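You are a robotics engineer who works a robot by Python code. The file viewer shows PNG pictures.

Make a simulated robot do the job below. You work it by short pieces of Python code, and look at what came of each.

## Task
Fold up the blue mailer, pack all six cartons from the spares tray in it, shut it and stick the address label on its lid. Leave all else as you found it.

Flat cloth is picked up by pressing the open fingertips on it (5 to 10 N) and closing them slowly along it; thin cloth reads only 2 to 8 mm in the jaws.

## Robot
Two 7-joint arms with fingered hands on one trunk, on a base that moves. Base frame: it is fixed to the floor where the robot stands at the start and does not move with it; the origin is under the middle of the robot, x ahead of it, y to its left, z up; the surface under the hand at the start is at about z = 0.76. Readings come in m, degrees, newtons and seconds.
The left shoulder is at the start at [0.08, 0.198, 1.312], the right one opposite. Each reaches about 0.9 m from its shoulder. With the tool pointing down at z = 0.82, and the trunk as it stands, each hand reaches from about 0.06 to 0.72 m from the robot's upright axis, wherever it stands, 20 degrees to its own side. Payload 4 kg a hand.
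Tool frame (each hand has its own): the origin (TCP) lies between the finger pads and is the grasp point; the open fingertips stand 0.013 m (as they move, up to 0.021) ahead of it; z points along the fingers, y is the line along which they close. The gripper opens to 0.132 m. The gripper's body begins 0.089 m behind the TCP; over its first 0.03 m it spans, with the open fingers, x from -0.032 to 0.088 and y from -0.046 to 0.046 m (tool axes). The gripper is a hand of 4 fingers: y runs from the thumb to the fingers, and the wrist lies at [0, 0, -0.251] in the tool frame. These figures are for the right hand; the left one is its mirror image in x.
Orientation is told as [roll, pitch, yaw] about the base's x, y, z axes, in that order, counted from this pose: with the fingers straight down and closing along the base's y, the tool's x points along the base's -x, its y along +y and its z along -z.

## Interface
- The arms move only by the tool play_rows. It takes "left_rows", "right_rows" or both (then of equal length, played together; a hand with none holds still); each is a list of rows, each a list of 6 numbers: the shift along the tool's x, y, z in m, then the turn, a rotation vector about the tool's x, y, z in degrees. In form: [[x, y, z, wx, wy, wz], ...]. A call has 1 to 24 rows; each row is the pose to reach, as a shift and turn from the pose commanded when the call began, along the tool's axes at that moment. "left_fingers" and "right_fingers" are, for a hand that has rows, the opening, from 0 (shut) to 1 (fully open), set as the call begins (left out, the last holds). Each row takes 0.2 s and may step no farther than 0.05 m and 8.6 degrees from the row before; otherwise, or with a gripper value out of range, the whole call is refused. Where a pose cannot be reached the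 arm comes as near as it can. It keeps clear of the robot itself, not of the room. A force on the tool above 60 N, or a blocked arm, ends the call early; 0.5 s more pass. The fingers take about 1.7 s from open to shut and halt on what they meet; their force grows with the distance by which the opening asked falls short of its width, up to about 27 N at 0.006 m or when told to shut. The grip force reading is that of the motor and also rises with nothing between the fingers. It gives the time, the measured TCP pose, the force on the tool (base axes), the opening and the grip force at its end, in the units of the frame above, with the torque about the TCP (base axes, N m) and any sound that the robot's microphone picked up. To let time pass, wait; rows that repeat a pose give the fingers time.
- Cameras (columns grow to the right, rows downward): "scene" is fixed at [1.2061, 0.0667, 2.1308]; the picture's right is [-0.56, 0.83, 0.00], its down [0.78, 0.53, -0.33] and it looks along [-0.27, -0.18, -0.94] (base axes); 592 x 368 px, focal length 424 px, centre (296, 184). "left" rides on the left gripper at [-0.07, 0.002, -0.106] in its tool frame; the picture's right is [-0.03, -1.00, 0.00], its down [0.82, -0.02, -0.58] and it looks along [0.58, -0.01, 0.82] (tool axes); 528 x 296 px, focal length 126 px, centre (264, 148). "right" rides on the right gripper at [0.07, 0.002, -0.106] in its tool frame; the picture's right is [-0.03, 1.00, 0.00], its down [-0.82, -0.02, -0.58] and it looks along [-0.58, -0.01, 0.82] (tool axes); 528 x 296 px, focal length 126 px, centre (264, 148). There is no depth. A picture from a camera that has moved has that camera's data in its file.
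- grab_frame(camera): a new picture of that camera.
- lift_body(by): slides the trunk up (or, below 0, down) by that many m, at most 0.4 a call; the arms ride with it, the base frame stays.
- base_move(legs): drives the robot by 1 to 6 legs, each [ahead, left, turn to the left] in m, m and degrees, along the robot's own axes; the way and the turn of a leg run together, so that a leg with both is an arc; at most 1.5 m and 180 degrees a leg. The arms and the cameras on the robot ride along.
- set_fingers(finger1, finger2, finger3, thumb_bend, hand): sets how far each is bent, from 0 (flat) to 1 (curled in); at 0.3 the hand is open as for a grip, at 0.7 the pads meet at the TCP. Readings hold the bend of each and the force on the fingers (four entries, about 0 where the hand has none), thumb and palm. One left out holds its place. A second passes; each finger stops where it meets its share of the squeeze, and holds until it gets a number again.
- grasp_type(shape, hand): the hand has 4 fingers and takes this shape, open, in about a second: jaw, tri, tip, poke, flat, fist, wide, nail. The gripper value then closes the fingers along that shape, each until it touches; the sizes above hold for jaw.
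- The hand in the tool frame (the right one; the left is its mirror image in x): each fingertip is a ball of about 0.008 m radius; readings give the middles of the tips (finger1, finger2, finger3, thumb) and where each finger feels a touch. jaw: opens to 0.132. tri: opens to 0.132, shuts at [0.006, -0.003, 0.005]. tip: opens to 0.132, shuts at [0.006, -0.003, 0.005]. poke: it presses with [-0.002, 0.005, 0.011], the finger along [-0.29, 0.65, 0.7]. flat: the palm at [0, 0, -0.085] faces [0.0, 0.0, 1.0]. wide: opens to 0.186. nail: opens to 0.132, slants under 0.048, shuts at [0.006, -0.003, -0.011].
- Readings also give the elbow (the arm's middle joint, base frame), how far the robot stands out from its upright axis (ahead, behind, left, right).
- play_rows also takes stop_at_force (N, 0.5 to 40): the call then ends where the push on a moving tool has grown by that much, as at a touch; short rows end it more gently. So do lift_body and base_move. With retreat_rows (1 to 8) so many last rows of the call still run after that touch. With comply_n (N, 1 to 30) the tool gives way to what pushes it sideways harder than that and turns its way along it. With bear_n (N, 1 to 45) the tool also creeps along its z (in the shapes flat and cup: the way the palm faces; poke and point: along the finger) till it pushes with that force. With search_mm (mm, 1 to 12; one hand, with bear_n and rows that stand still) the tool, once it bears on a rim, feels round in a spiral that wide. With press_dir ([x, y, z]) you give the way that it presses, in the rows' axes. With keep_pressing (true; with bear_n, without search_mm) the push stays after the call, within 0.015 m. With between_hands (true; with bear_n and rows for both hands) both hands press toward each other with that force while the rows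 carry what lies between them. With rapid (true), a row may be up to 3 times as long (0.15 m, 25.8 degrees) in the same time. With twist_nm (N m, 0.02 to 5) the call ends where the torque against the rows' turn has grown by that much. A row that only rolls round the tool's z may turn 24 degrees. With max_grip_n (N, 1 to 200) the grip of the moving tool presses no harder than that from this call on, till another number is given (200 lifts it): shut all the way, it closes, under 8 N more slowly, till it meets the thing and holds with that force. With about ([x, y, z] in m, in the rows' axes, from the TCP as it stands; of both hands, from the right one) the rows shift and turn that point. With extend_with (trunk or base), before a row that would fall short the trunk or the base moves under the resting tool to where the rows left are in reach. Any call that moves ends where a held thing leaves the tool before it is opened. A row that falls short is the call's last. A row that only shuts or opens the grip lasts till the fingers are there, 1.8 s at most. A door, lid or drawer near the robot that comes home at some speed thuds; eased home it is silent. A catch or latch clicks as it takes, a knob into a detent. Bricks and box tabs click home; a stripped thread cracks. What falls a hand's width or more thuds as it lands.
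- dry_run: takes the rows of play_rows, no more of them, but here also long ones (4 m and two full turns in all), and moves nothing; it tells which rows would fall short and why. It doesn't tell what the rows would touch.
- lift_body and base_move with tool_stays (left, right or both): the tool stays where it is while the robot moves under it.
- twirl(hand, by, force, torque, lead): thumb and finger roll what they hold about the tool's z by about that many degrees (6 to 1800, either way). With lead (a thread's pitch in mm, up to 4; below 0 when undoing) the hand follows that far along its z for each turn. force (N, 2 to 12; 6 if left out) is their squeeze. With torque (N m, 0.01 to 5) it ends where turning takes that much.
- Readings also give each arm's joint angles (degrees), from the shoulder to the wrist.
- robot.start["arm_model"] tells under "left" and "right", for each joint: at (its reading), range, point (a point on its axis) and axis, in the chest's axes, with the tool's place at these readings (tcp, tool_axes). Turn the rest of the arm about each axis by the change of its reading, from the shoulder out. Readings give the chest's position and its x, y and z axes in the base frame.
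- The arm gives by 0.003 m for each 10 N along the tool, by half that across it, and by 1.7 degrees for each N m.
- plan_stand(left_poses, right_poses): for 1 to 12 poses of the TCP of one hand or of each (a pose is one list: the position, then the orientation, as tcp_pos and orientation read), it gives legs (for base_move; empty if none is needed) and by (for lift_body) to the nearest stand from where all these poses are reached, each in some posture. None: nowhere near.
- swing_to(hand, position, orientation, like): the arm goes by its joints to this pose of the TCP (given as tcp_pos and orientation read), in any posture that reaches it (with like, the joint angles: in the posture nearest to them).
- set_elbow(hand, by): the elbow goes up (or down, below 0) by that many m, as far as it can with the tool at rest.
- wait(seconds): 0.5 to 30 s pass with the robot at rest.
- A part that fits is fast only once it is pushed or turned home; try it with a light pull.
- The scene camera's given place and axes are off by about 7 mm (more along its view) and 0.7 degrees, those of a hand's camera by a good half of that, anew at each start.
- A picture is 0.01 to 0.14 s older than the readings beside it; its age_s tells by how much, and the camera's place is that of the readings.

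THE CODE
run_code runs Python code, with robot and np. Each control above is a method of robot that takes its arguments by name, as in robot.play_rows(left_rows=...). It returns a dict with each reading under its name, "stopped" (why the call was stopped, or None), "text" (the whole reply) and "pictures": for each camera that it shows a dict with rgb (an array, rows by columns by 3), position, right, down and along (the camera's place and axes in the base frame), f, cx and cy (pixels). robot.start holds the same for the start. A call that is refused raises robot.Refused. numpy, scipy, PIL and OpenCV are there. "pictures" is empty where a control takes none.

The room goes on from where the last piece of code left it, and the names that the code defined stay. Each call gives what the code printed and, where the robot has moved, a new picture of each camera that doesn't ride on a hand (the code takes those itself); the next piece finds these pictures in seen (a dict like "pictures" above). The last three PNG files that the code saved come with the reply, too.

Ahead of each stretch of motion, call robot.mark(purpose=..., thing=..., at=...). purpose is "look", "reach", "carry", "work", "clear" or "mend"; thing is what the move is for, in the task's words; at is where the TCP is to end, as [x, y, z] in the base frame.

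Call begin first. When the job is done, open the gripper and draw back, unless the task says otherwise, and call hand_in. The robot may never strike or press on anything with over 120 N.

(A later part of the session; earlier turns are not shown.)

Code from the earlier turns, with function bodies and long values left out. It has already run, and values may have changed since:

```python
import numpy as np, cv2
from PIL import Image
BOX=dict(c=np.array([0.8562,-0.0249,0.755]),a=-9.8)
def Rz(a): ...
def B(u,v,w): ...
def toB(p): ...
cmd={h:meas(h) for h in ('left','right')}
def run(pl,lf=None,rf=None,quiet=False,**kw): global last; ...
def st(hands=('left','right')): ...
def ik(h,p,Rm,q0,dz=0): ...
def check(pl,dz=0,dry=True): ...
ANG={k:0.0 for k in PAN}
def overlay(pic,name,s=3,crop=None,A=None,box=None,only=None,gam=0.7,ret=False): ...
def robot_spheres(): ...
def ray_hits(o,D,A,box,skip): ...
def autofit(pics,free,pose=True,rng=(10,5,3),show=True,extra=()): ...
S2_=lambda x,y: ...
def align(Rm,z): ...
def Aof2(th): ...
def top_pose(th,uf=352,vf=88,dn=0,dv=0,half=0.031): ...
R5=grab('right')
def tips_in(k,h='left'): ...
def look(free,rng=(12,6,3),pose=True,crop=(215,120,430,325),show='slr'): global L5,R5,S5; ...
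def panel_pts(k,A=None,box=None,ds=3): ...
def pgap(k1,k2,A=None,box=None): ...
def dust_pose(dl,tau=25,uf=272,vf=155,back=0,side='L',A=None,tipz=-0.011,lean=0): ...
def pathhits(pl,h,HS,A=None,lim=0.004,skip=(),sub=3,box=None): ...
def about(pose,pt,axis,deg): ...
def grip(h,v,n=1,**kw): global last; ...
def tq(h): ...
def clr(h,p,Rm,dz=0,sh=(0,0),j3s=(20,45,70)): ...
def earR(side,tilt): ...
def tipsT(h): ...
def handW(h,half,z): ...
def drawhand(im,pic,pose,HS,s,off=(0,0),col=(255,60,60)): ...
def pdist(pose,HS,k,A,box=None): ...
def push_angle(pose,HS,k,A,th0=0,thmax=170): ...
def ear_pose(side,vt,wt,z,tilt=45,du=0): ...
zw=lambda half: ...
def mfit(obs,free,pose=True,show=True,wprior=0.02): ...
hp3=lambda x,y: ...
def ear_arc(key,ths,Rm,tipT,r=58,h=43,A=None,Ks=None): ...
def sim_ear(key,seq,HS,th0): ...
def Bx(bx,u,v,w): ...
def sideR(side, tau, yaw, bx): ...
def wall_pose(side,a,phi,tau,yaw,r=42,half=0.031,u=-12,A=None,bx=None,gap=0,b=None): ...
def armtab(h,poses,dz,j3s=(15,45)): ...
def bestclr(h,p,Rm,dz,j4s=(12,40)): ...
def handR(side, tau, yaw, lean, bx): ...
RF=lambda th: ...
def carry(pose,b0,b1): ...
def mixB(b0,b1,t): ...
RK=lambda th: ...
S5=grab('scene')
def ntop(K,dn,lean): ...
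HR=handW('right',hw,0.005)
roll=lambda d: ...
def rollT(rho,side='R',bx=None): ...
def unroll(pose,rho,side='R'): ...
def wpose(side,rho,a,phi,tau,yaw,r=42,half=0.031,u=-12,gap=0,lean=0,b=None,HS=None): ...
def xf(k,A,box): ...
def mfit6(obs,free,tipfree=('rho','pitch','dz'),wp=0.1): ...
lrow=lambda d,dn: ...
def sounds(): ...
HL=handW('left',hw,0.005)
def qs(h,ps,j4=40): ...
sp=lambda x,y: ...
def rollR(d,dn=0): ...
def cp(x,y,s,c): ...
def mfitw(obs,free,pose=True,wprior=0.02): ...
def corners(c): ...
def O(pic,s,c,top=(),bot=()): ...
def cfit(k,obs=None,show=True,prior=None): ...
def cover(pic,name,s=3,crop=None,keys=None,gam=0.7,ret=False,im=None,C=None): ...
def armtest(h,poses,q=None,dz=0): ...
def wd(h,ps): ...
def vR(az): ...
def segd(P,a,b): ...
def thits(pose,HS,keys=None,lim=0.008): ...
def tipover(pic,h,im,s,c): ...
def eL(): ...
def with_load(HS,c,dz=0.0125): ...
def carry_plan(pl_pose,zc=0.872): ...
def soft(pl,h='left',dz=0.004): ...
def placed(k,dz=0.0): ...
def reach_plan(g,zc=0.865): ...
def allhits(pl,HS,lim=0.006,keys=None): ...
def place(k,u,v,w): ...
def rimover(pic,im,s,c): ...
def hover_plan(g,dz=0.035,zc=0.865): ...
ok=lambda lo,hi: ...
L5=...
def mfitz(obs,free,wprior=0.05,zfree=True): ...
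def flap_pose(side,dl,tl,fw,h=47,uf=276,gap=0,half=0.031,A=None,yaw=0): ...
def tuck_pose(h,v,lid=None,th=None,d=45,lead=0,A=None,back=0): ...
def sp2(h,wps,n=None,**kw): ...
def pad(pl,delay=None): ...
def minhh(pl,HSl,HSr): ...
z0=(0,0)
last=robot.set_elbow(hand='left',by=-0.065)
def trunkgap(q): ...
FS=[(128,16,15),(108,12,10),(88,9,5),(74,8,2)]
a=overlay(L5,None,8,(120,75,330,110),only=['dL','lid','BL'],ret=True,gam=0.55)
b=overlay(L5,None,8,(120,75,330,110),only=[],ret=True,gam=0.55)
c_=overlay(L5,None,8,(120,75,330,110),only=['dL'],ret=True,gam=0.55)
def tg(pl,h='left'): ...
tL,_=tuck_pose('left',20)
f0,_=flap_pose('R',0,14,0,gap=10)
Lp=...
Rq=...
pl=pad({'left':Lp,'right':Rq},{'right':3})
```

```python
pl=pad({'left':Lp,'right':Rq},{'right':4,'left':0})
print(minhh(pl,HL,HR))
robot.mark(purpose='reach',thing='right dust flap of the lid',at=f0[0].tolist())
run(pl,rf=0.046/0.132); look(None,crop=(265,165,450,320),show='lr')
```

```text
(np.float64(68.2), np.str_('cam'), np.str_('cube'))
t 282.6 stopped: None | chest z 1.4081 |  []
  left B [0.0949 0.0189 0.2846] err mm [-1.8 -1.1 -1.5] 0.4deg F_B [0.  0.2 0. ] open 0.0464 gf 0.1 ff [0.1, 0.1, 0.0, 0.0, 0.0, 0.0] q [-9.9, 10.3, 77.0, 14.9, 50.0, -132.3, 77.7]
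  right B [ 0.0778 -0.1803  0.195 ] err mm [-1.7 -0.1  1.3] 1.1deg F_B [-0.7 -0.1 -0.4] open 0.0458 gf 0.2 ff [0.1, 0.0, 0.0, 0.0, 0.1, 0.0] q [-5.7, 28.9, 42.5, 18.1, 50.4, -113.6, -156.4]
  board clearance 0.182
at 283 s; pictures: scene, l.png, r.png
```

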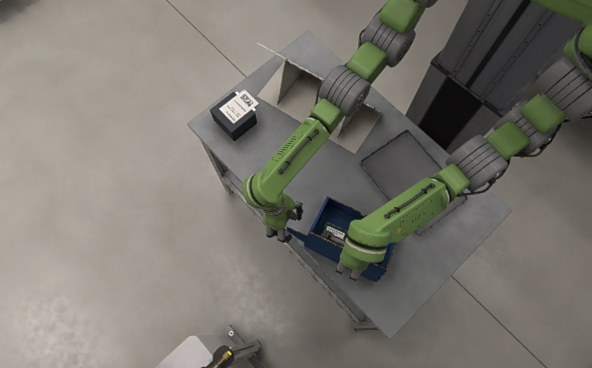

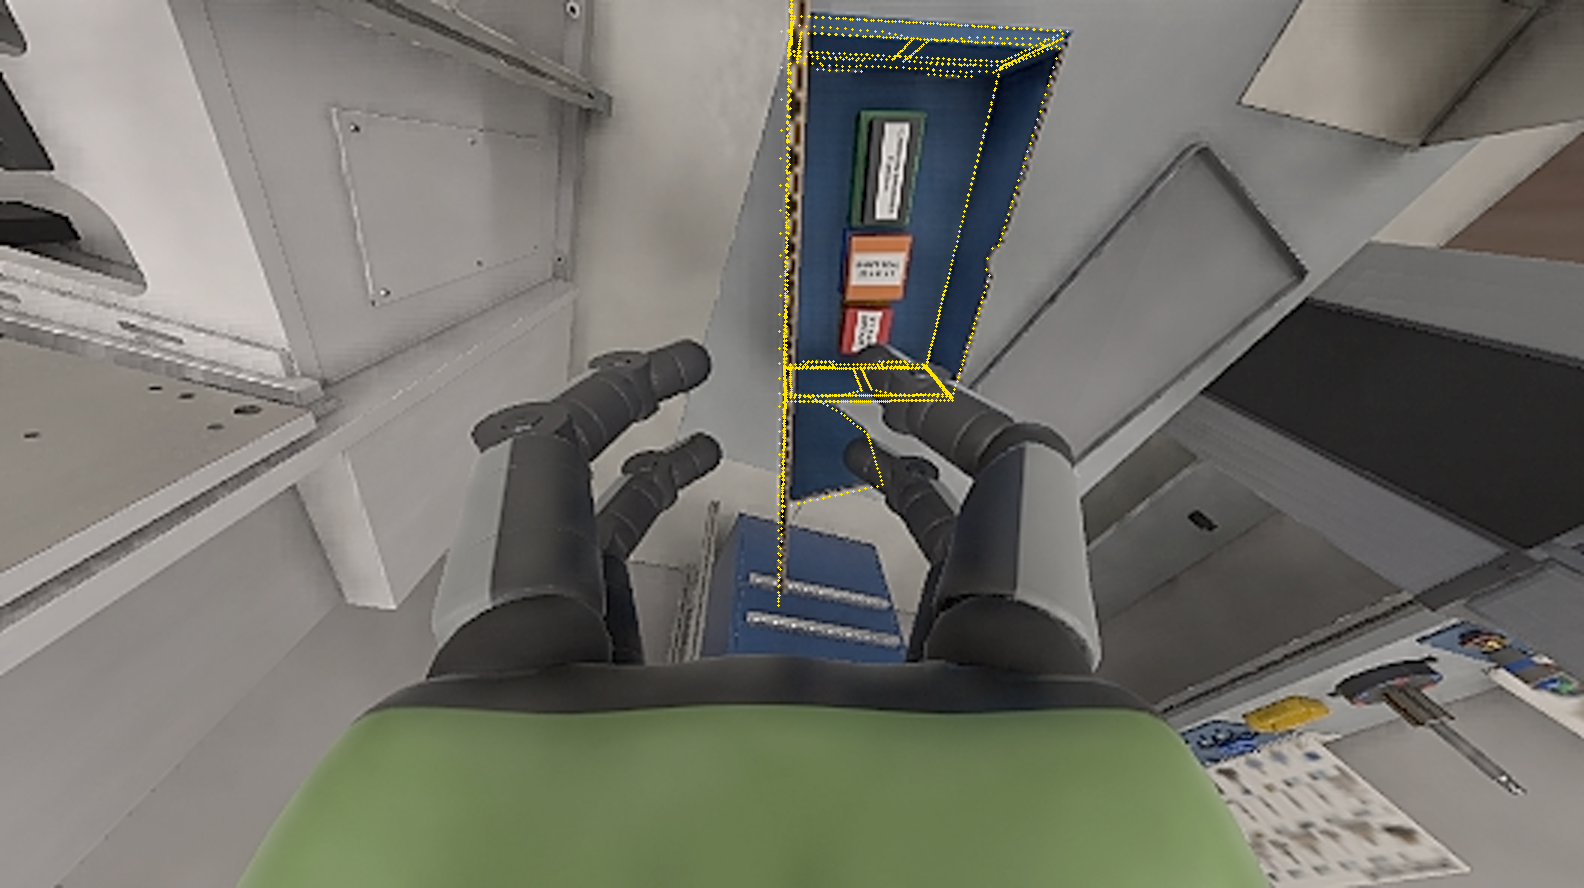

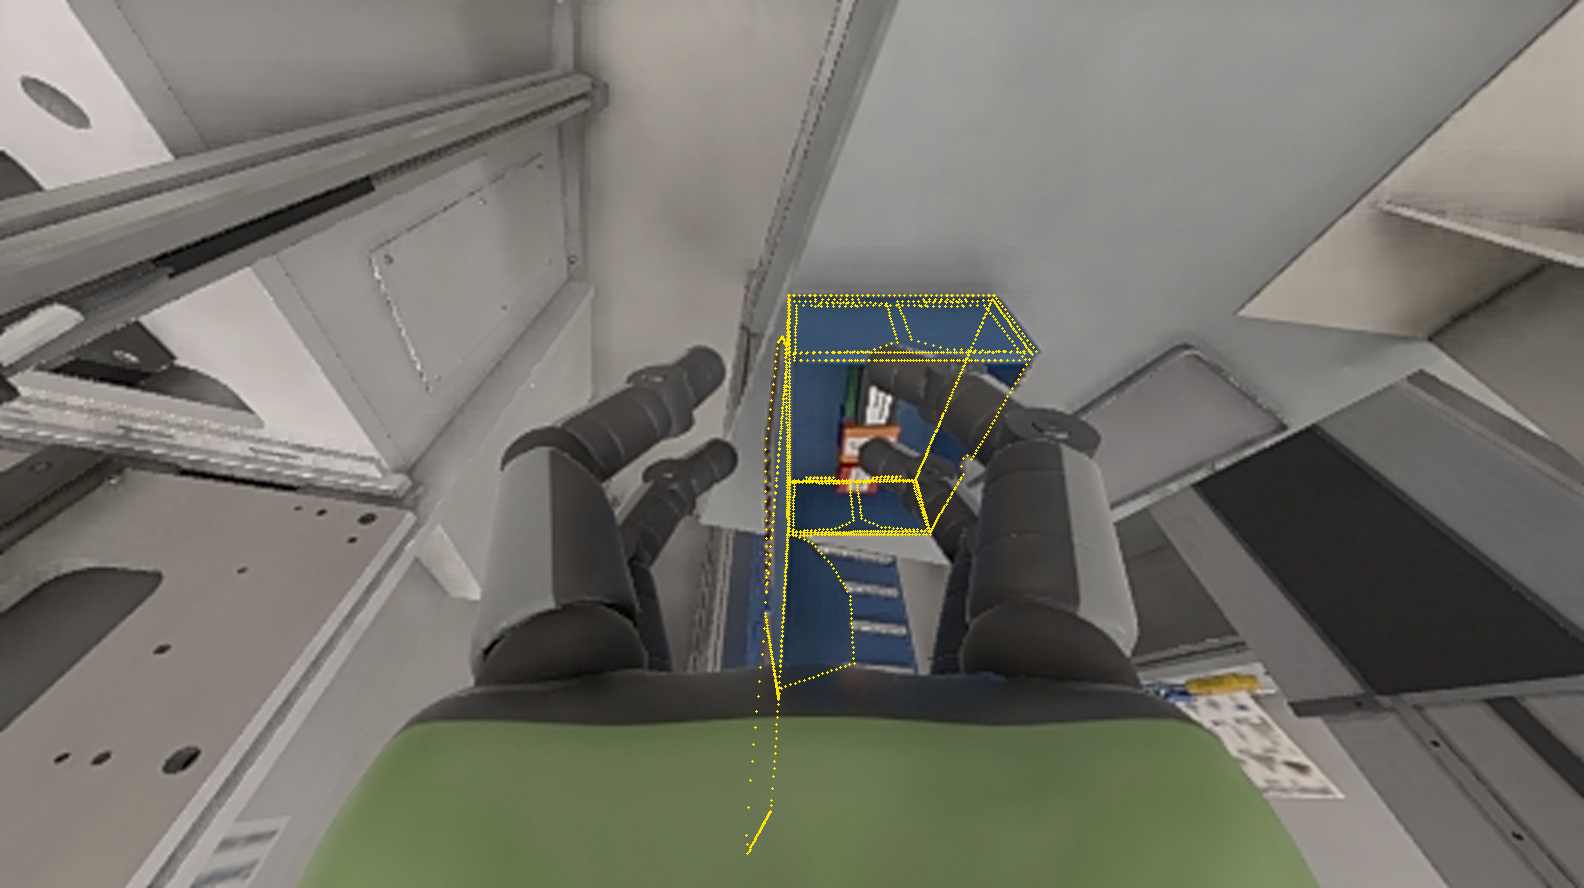

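```python
robot.mark(purpose='reach',thing='tuck flap of the lid',at=cmd['left'][0].tolist())
grip('left',0,1,max_grip_n=200)
B4=dict(BOX); pv=B(0.097,0.02,0)
def turned(b,deg): return dict(c=pv+Rz(deg)@(b['c']-pv),a=b['a']+deg)
FS=[(2,14,0),(18,14,1),(36,15,2),(54,15,4),(72,15,7),(90,15,10),(107,16,13),(122,17,16),(134,18,18),(143,18,20)]
Rq=[]
for f in FS:
    BOX.update(turned(B4,-1.2*min(1,f[0]/54))); Rq.append(flap_pose('R',*f)[0])
pl={'right':Rq}; check(pl)
robot.mark(purpose='work',thing='right dust flap of the lid',at=Rq[-1][0].tolist())
run(pl); st(('left',)); ANG['dR']=143; look(None,crop=(265,165,450,320),show='lr')
```

```text
t 284.9 stopped: None | chest z 1.4081 |  []
  left B [0.0948 0.0188 0.2849] err mm [-1.9 -1.2 -1.2] 0.4deg F_B [0.  0.  1.3] open 0.0011 gf 4.8 ff [0.1, 0.9, 0.5, 0.0, 0.5, 0.0] q [-9.9, 10.3, 77.0, 14.9, 50.0, -132.3, 77.7]
right 10 rows; ik err [0.002 0.001 0.081] q end [ -11.  -19.   67.   51.   49.  -96. -155.]
every row is in reach
right fingertips at the last pose, as now bent (base frame): [[0.886, -0.064, 0.927], [0.881, -0.029, 0.937], [0.94, -0.029, 0.957], [0.944, -0.064, 0.946]]
t 287.4 stopped: None | chest z 1.4073 |  []
  right B [ 0.019  -0.1012  0.1855] err mm [-3.6 -2.7  0.4] 0.9deg F_B [-1.5 -3.5  0.2] open 0.0448 gf 0.0 ff [0.0, 0.1, 3.7, 0.0, 0.0, 0.1] q [-10.5, -20.4, 68.4, 50.6, 48.6, -96.8, -155.4]
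  board clearance 0.083
t 287.4 stopped: None | chest z 1.4073 |  []
  left B [0.0962 0.0215 0.2838] err mm [-0.5  1.5 -2.3] 0.6deg F_B [ 1.3  4.6 -0.6] open 0.0011 gf 27.1 ff [23.4, 25.9, 23.5, 0.0, 24.3, 0.0] q [-9.7, 10.7, 76.5, 14.8, 49.9, -132.4, 77.3]
at 287 s; pictures: scene, l.png, r.png
```

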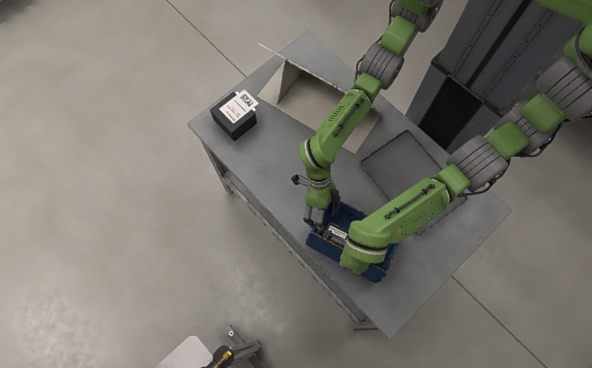

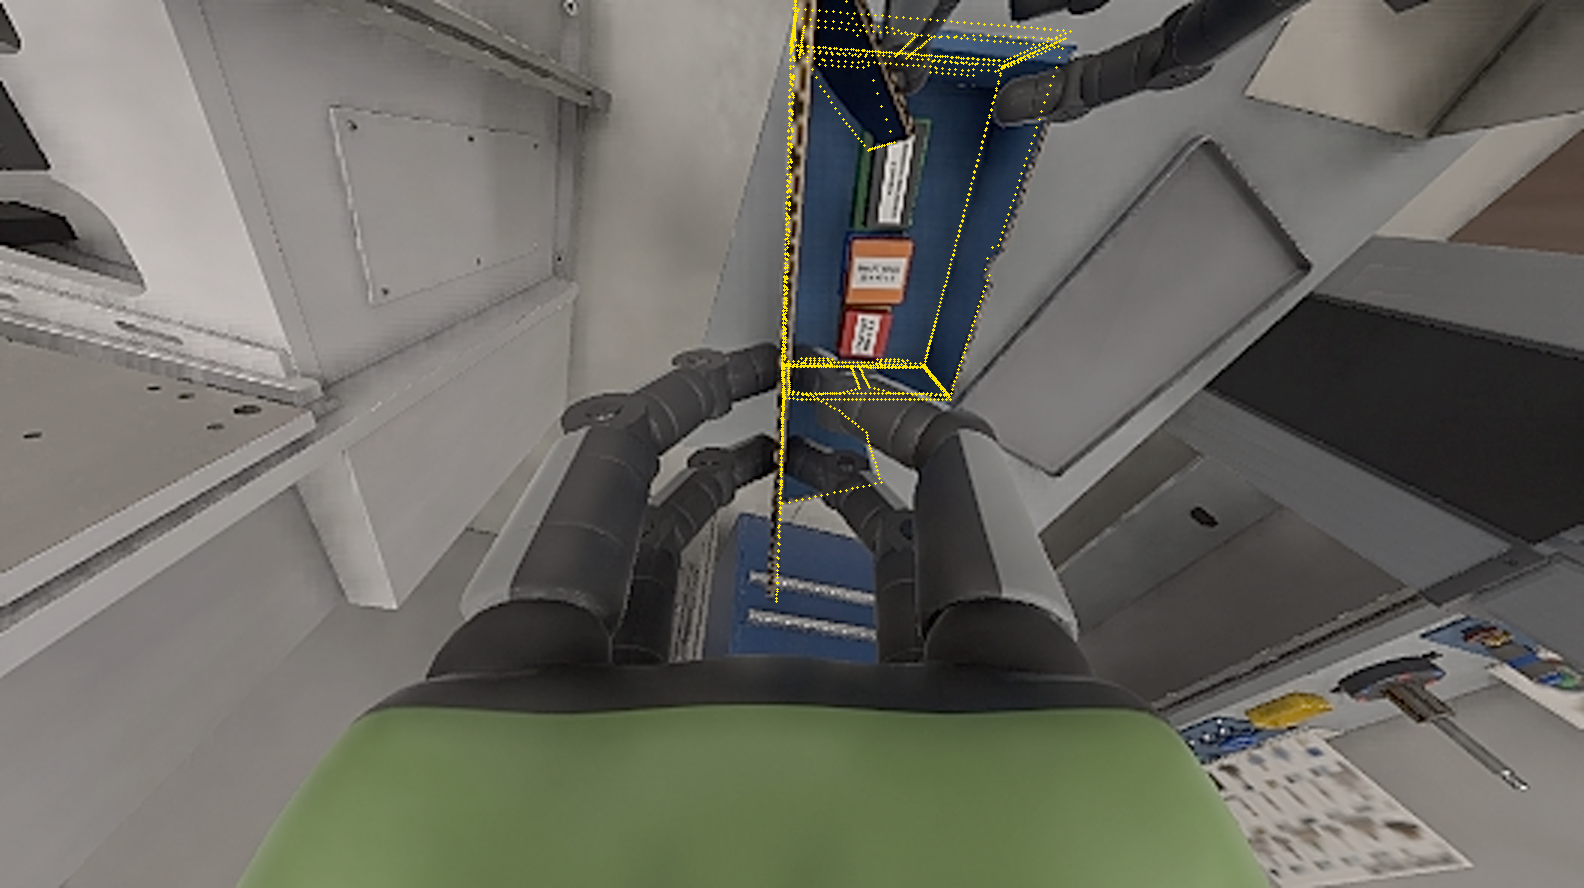

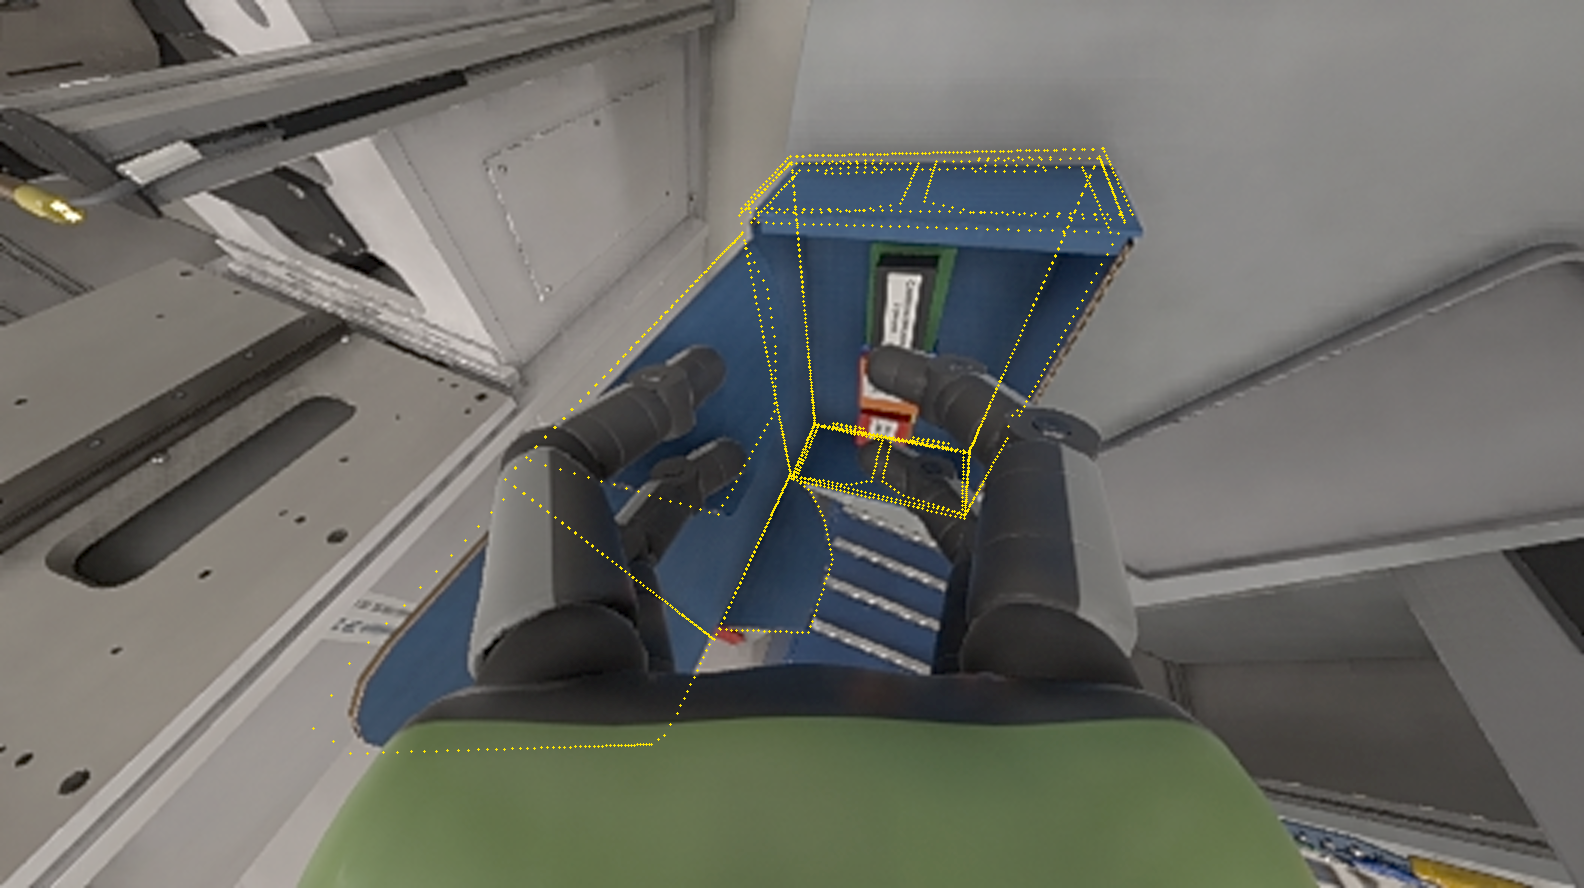

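```python
obs=[(L5,cp(1075,46,3,z0),'AR',(-82,-202,-2.5)),(L5,cp(908,137,3,z0),'dR',(288,-181,-1)),(L5,cp(872,150,3,z0),'dR',(228,-181,0)),(L5,cp(806,10,3,z0),'tuck',(386,-70,-1.2),(386,-60,-1.2)),(L5,cp(772,590,3,z0),'tuck',(386,90,-1.2),(386,80,-1.2)),(L5,cp(950,398,3,z0),'AL',(-82,202,0)),(L5,cp(862,5,3,z0),'dR',(303,-136,-1.2),(300,-145,-1.2)),
(R5,cp(1140,229,3,z0),'AR',(-82,-202,-2.5)),(R5,cp(752,222,3,z0),'AR',(82,-202,-2.5)),(R5,cp(1103,157,3,z0),'AR',(-82,-126,-2.5)),(R5,cp(812,630,3,z0),'dL',(288,181,0)),(R5,cp(440,580,3,z0),'tuck',(345,-110,-1.2),(335,-110,-1.2)),(R5,cp(640,362,3,z0),'lid',(260,-114.5,-1.2),(250,-114.5,-1.2)),(R5,cp(1070,340,3,z0),'F',(-156.5,-70,-1.2),(-156.5,-60,-1.2))]
mfitz(obs,['lid','tuck','dR'],zfree=False,wprior=0.15); tips_in('dR','right'); overlay(L5,'l.png',6,(240,0,400,150)); overlay(R5,'r.png',4,(100,30,400,260))
```

```text
box [0.8786 0.0546 0.7615] 5.05 {'lid': -1.5, 'tuck': -0.6, 'dR': 139.4} [2.3 2.5 2.9 0.6 0.3 4.  0.2 1.  4.4 2.1 2.5 1.3 1.3 0.2]
[[242.0, -171.0, -72.0], [253.0, -199.0, -52.0], [275.0, -161.0, -14.0], [265.0, -131.0, -34.0]]
at 287 s; pictures: l.png, r.png
```

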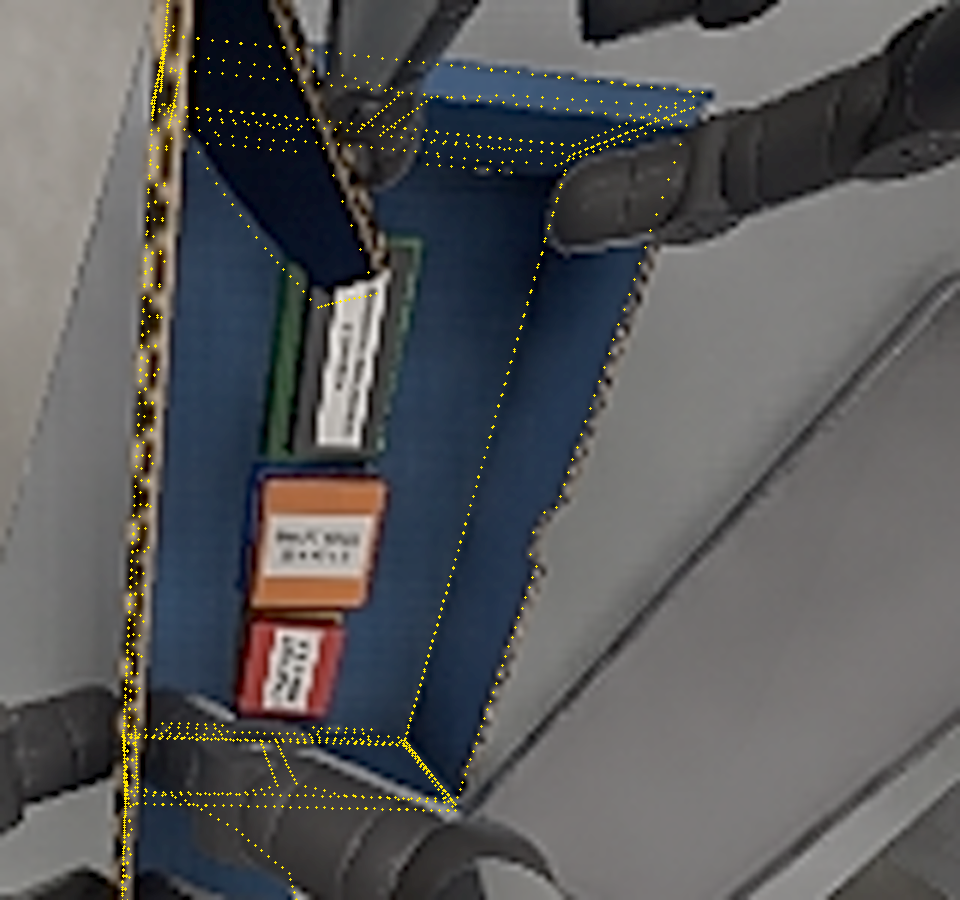

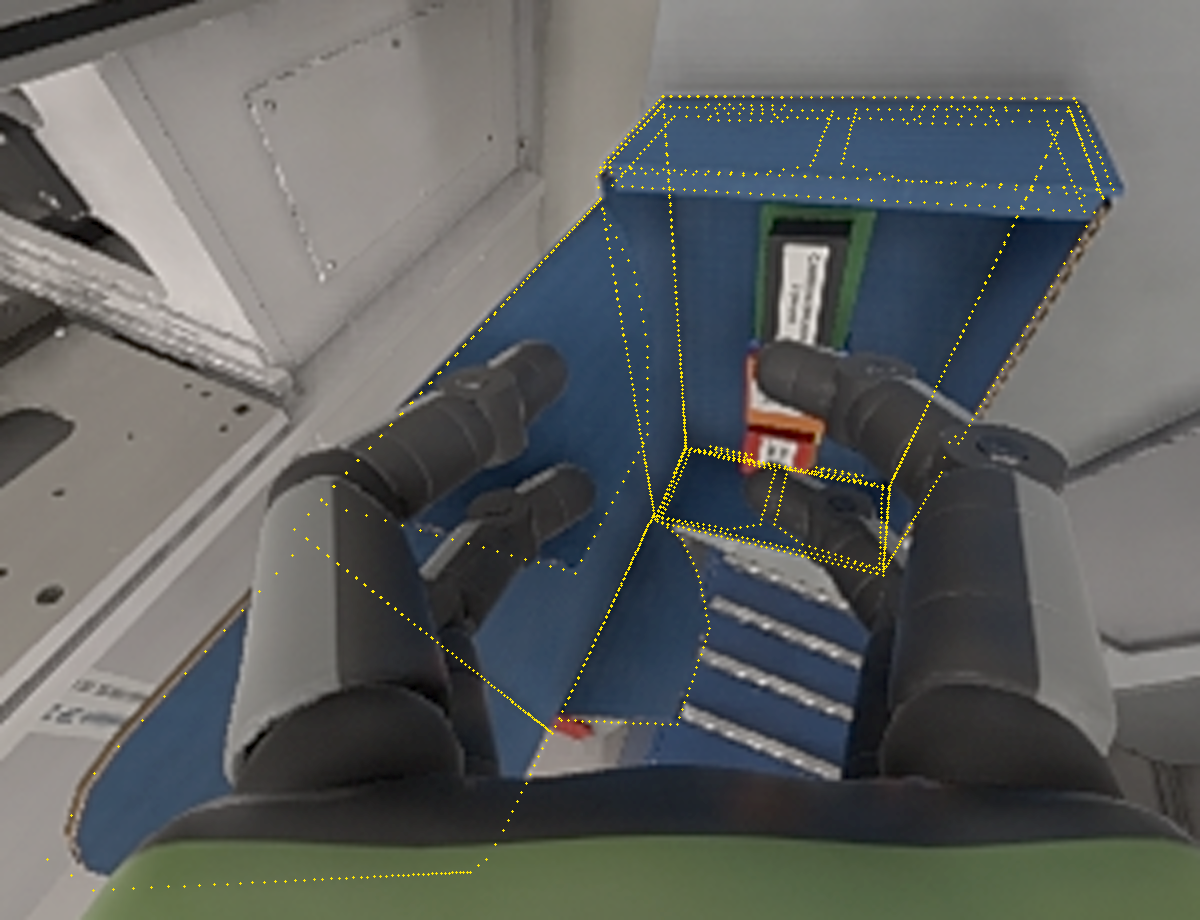

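```python
Rk,t=xf('dR',ANG,BOX); nrm=Rk[:,2]; p0,R0=cmd['right']
Rq=[(p0+nrm*0.0048,R0),(p0+nrm*0.005,R0)]+[flap_pose('R',*f,gap=g)[0] for f,g in zip([(128,17,16),(108,16,12),(88,15,8),(74,15,5)],(0,0,1,4))]
robot.mark(purpose='work',thing='right dust flap of the lid',at=Rq[-1][0].tolist())
run({'right':Rq}); st(('left',)); ANG['dR']=90; look(None,crop=(265,165,450,320),show='lr')
```

```text
t 289.9 stopped: None | chest z 1.4072 |  []
  right B [ 0.0172 -0.1613  0.1929] err mm [-0.6 -2.  -1.2] 0.9deg F_B [ 0.1 -0.1 -0.3] open 0.0459 gf 0.1 ff [0.0, 0.0, 0.0, 0.0, 0.0, 0.0] q [-5.7, -4.4, 67.8, 33.8, 54.3, -116.8, -150.4]
  board clearance 0.112
t 289.9 stopped: None | chest z 1.4072 |  []
  left B [0.0973 0.0164 0.2847] err mm [-0.8 -0.8 -1.4] 0.4deg F_B [-0.6 -0.2  0.9] open 0.0009 gf 26.8 ff [23.7, 25.6, 23.5, 0.0, 25.6, 0.0] q [-9.9, 10.5, 76.8, 14.8, 50.0, -132.3, 77.5]
at 290 s; pictures: scene, l.png, r.png
```

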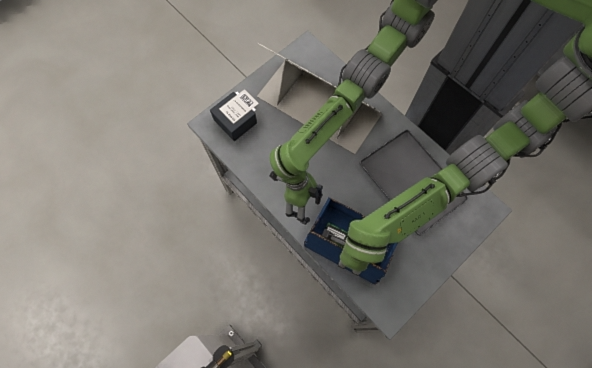

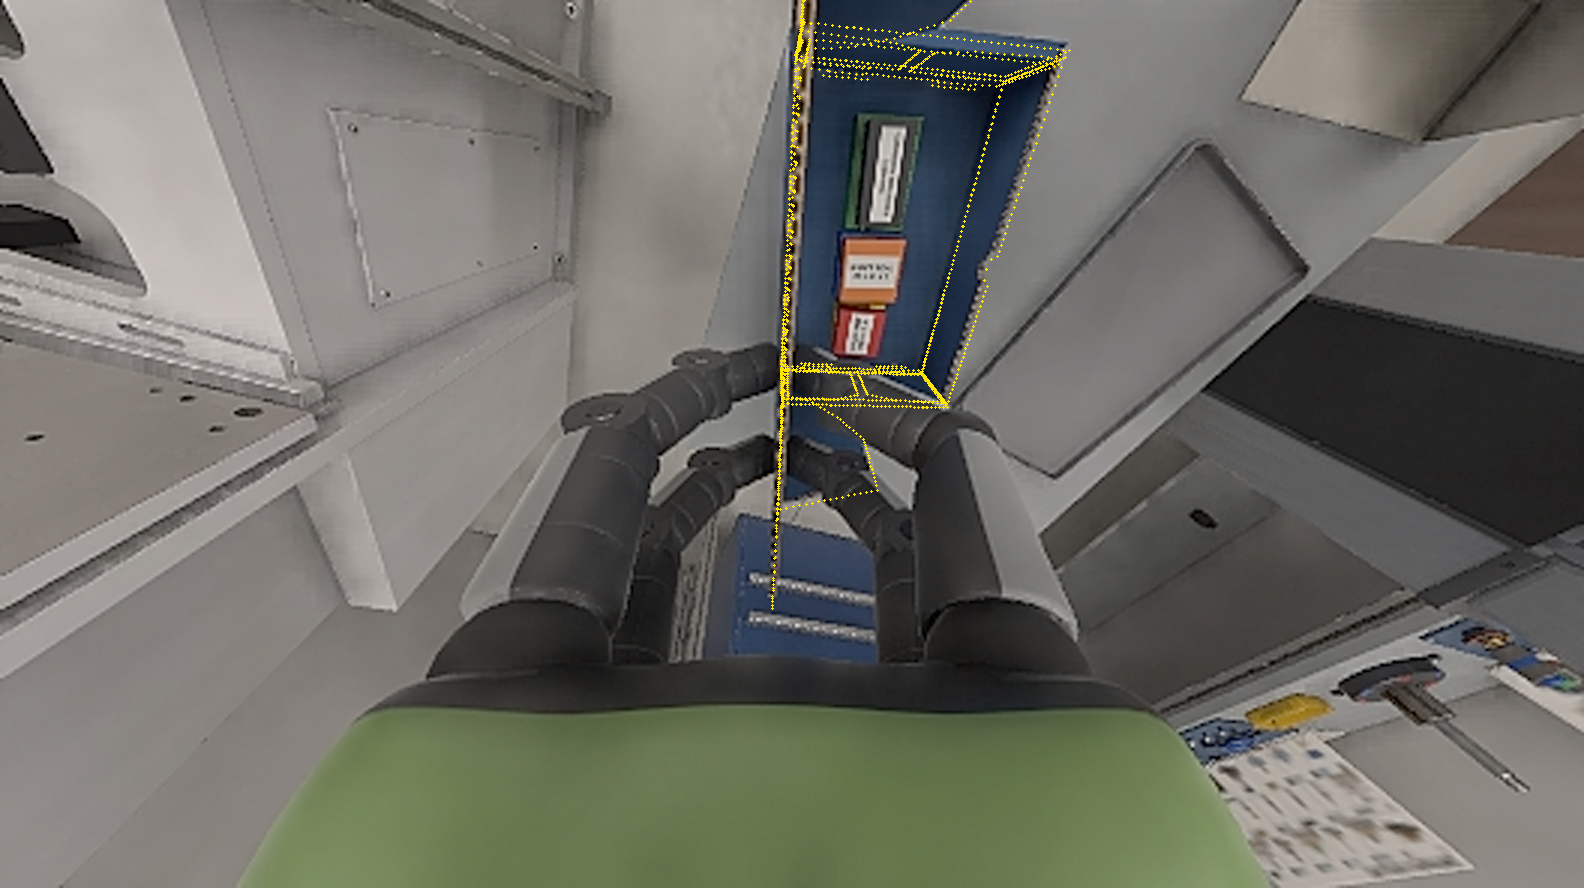

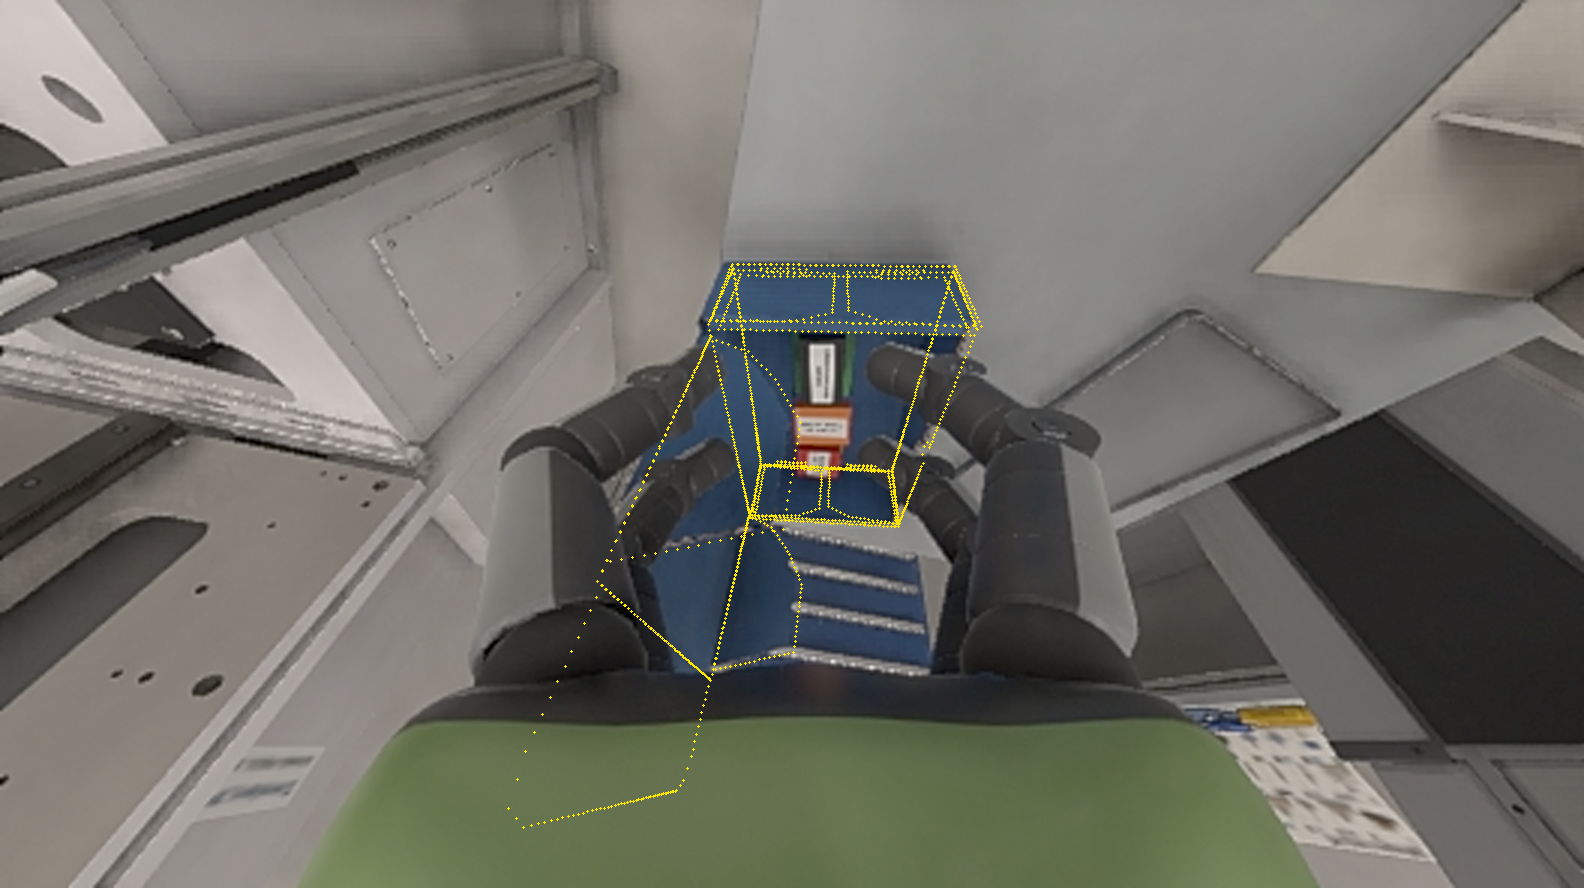

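```python
overlay(R5,'a.png',10,(195,78,335,232),only=[],gam=0.55); overlay(L5,'b.png',10,(255,0,370,45),only=[],gam=0.55); overlay(S5,'c.png',14,(295,190,365,260),only=[],gam=0.6)
```

```text
at 290 s; pictures: a.png, b.png, c.png
```

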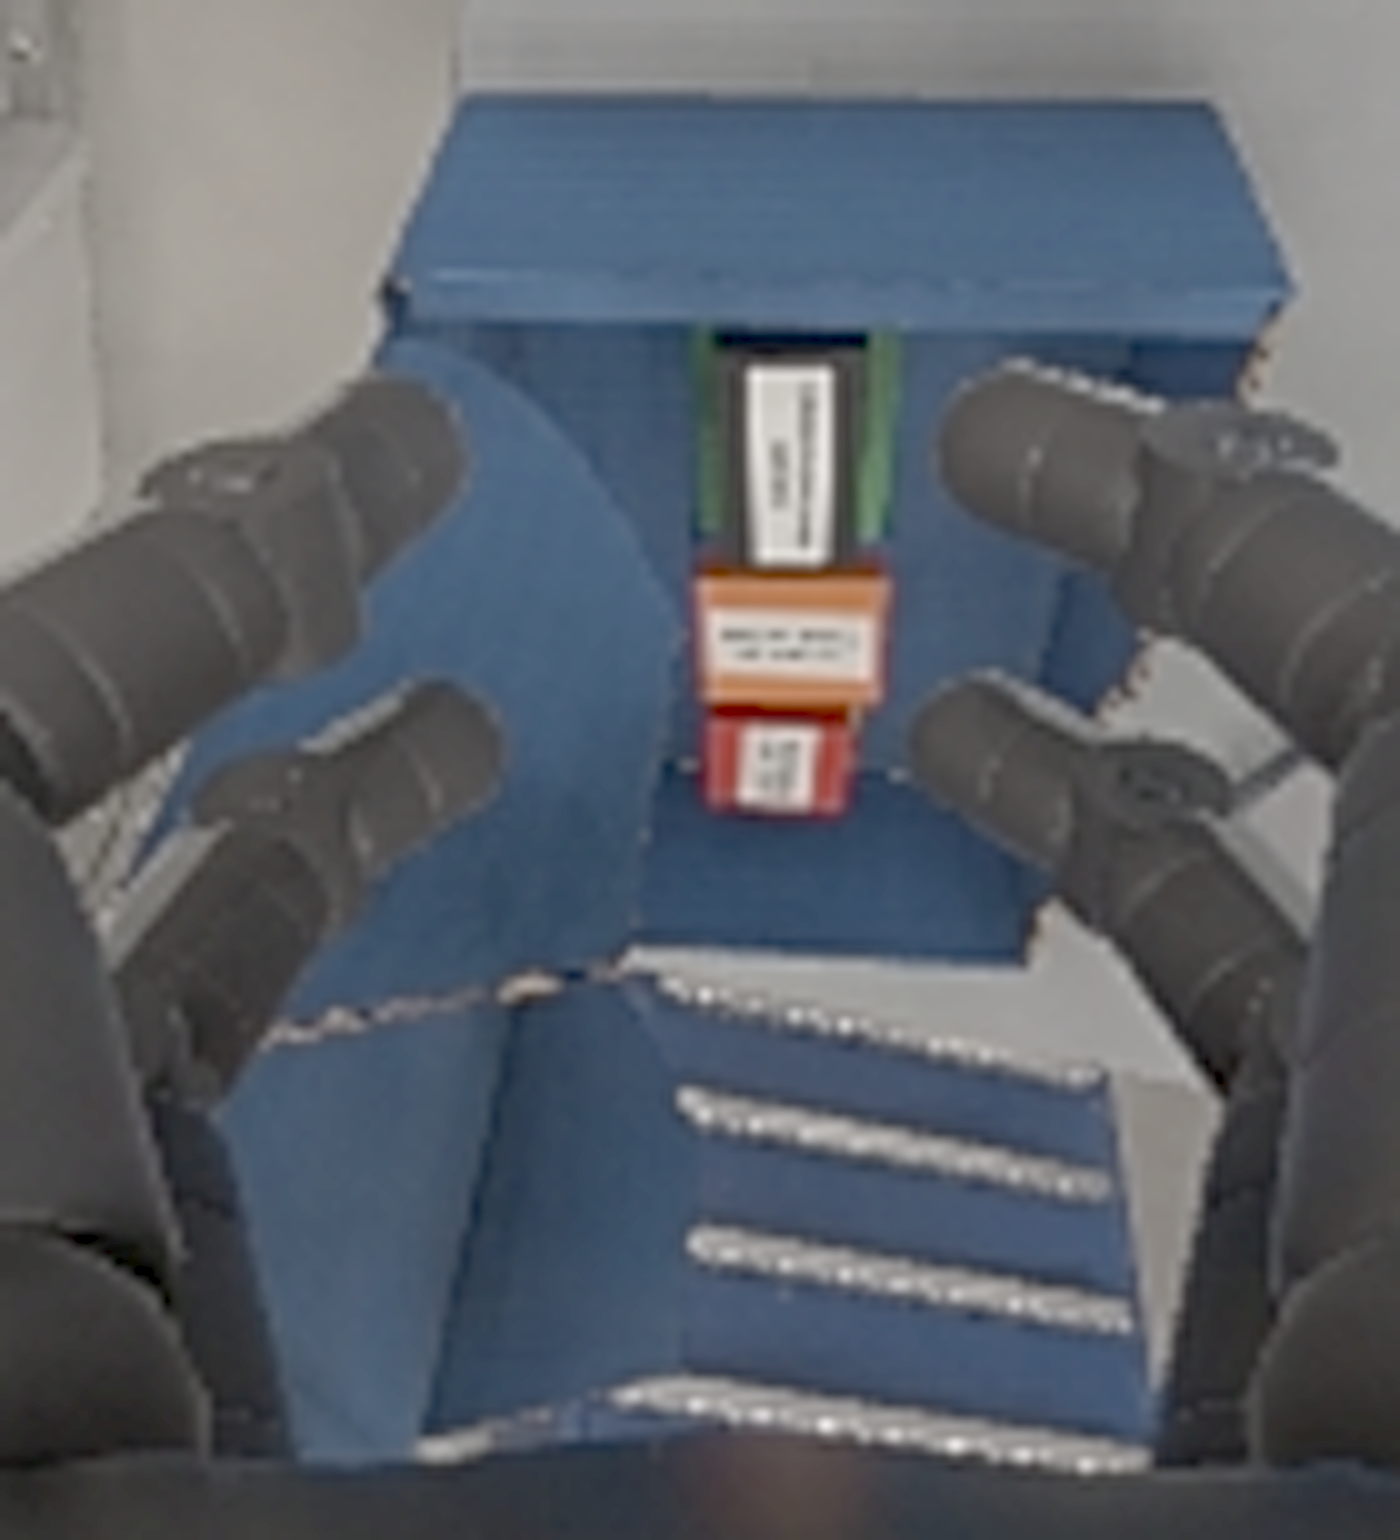

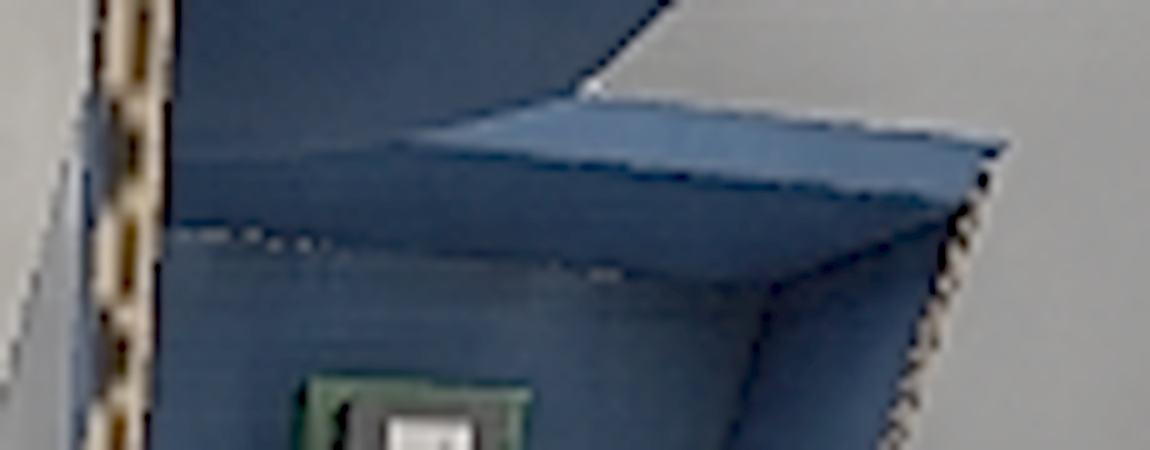

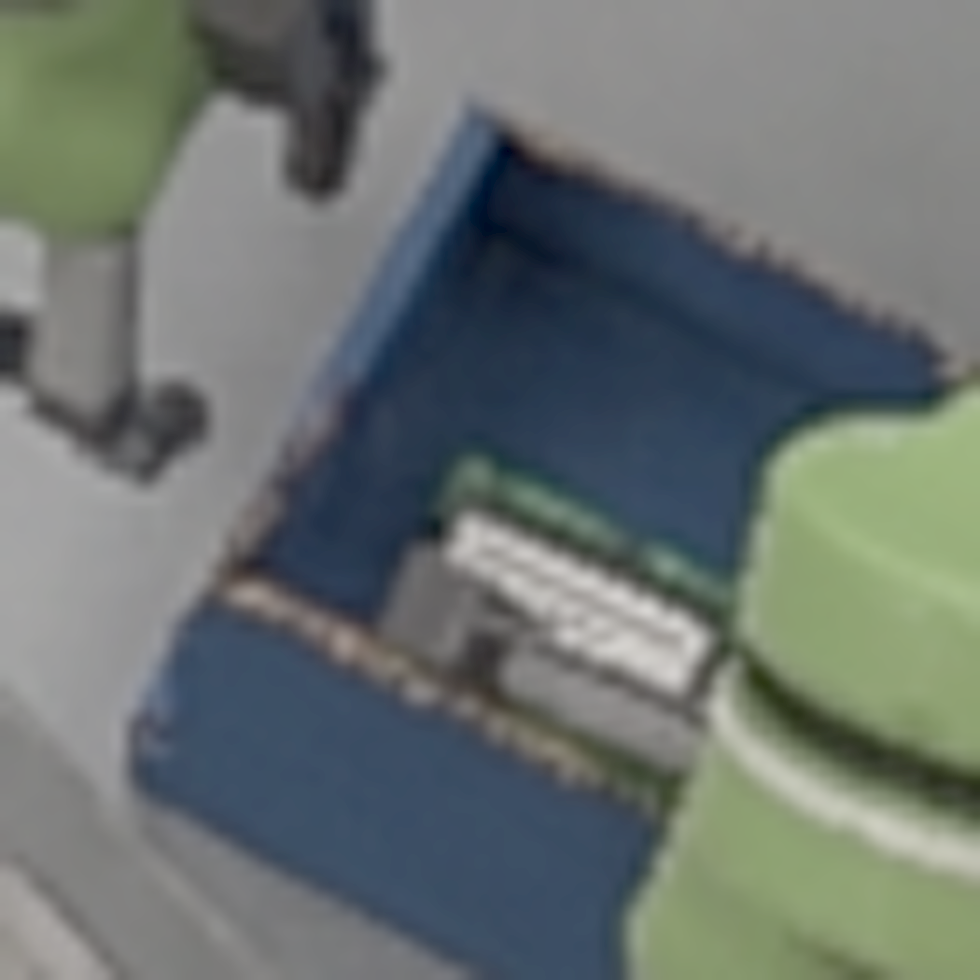

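```python
a_,b_,c_=(195,78),(255,0),(295,190)
obs=[(R5,cp(465,92,10,a_),'AR',(82,-126,-2.5)),(R5,cp(1208,100,10,a_),'AR',(-82,-126,-2.5)),(R5,cp(1292,290,10,a_),'AR',(-82,-202,-2.5)),(R5,cp(398,275,10,a_),'AR',(82,-202,-2.5)),(R5,cp(1027,968,10,a_),'BL',(-80,206,-2)),
(R5,cp(622,968,10,a_),'dR',(288,-181,-1.2)),(R5,cp(675,615,10,a_),'dR',(228,-181,-1.2)),(R5,cp(270,1042,10,a_),'dR',(310,-116,-1.2),(288,-181,-1.2)),(R5,cp(150,850,10,a_),'lid',(270,-114.5,-2),(250,-114.5,-2)),(R5,cp(450,1437,10,a_),'dL',(310,116,-1.2),(288,181,-1.2)),(R5,cp(680,1385,10,a_),'dL',(288,181,-1.2)),
(L5,cp(1005,145,10,b_),'AR',(-82,-202,-2.5)),(L5,cp(670,0,10,b_),'dR',(196,-163,-1.2),(228,-181,-1.2)),(L5,cp(590,85,10,b_),'dR',(196,-163,-1.2),(228,-181,-1.2)),(L5,cp(420,135,10,b_),'dR',(172,-142,-1.2),(196,-163,-1.2)),(L5,cp(770,288,10,b_),'base',(-80,-118,0)),(L5,cp(135,20,10,b_),'tuck',(386,-70,-1.2),(386,-60,-1.2)),(L5,cp(773,560,3,z0),'tuck',(386,70,-1.2),(386,60,-1.2)),(L5,cp(945,398,3,z0),'F',(-156.5,110,-1.2),(-156.5,60,-1.2)),
(S5,cp(350,385,14,c_),'dR',(288,-181,-1.2)),(S5,cp(478,100,14,c_),'AR',(-82,-202,-2.5))]
mfitz(obs,['lid','tuck','dR','dL'],zfree=False,wprior=0.1)
overlay(R5,'a.png',8,(195,78,335,232),gam=0.55); overlay(L5,'b.png',10,(255,0,370,45),gam=0.55); overlay(S5,'c.png',12,(295,190,365,260),only=['dR','lid','BR','tuck','F'],gam=0.6)
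```

```text
box [0.8836 0.0549 0.7615] 5.18 {'lid': -1.1, 'tuck': 3.2, 'dR': 91.3, 'dL': 95.5} [0.4 0.8 0.4 1.3 1.1 1.1 1.9 0.3 1.2 1.2 0.2 1.1 4.3 2.  1.7 2.  0.5 0.5 0.3 1.5 0.2]
at 290 s; pictures: a.png, b.png, c.png
```

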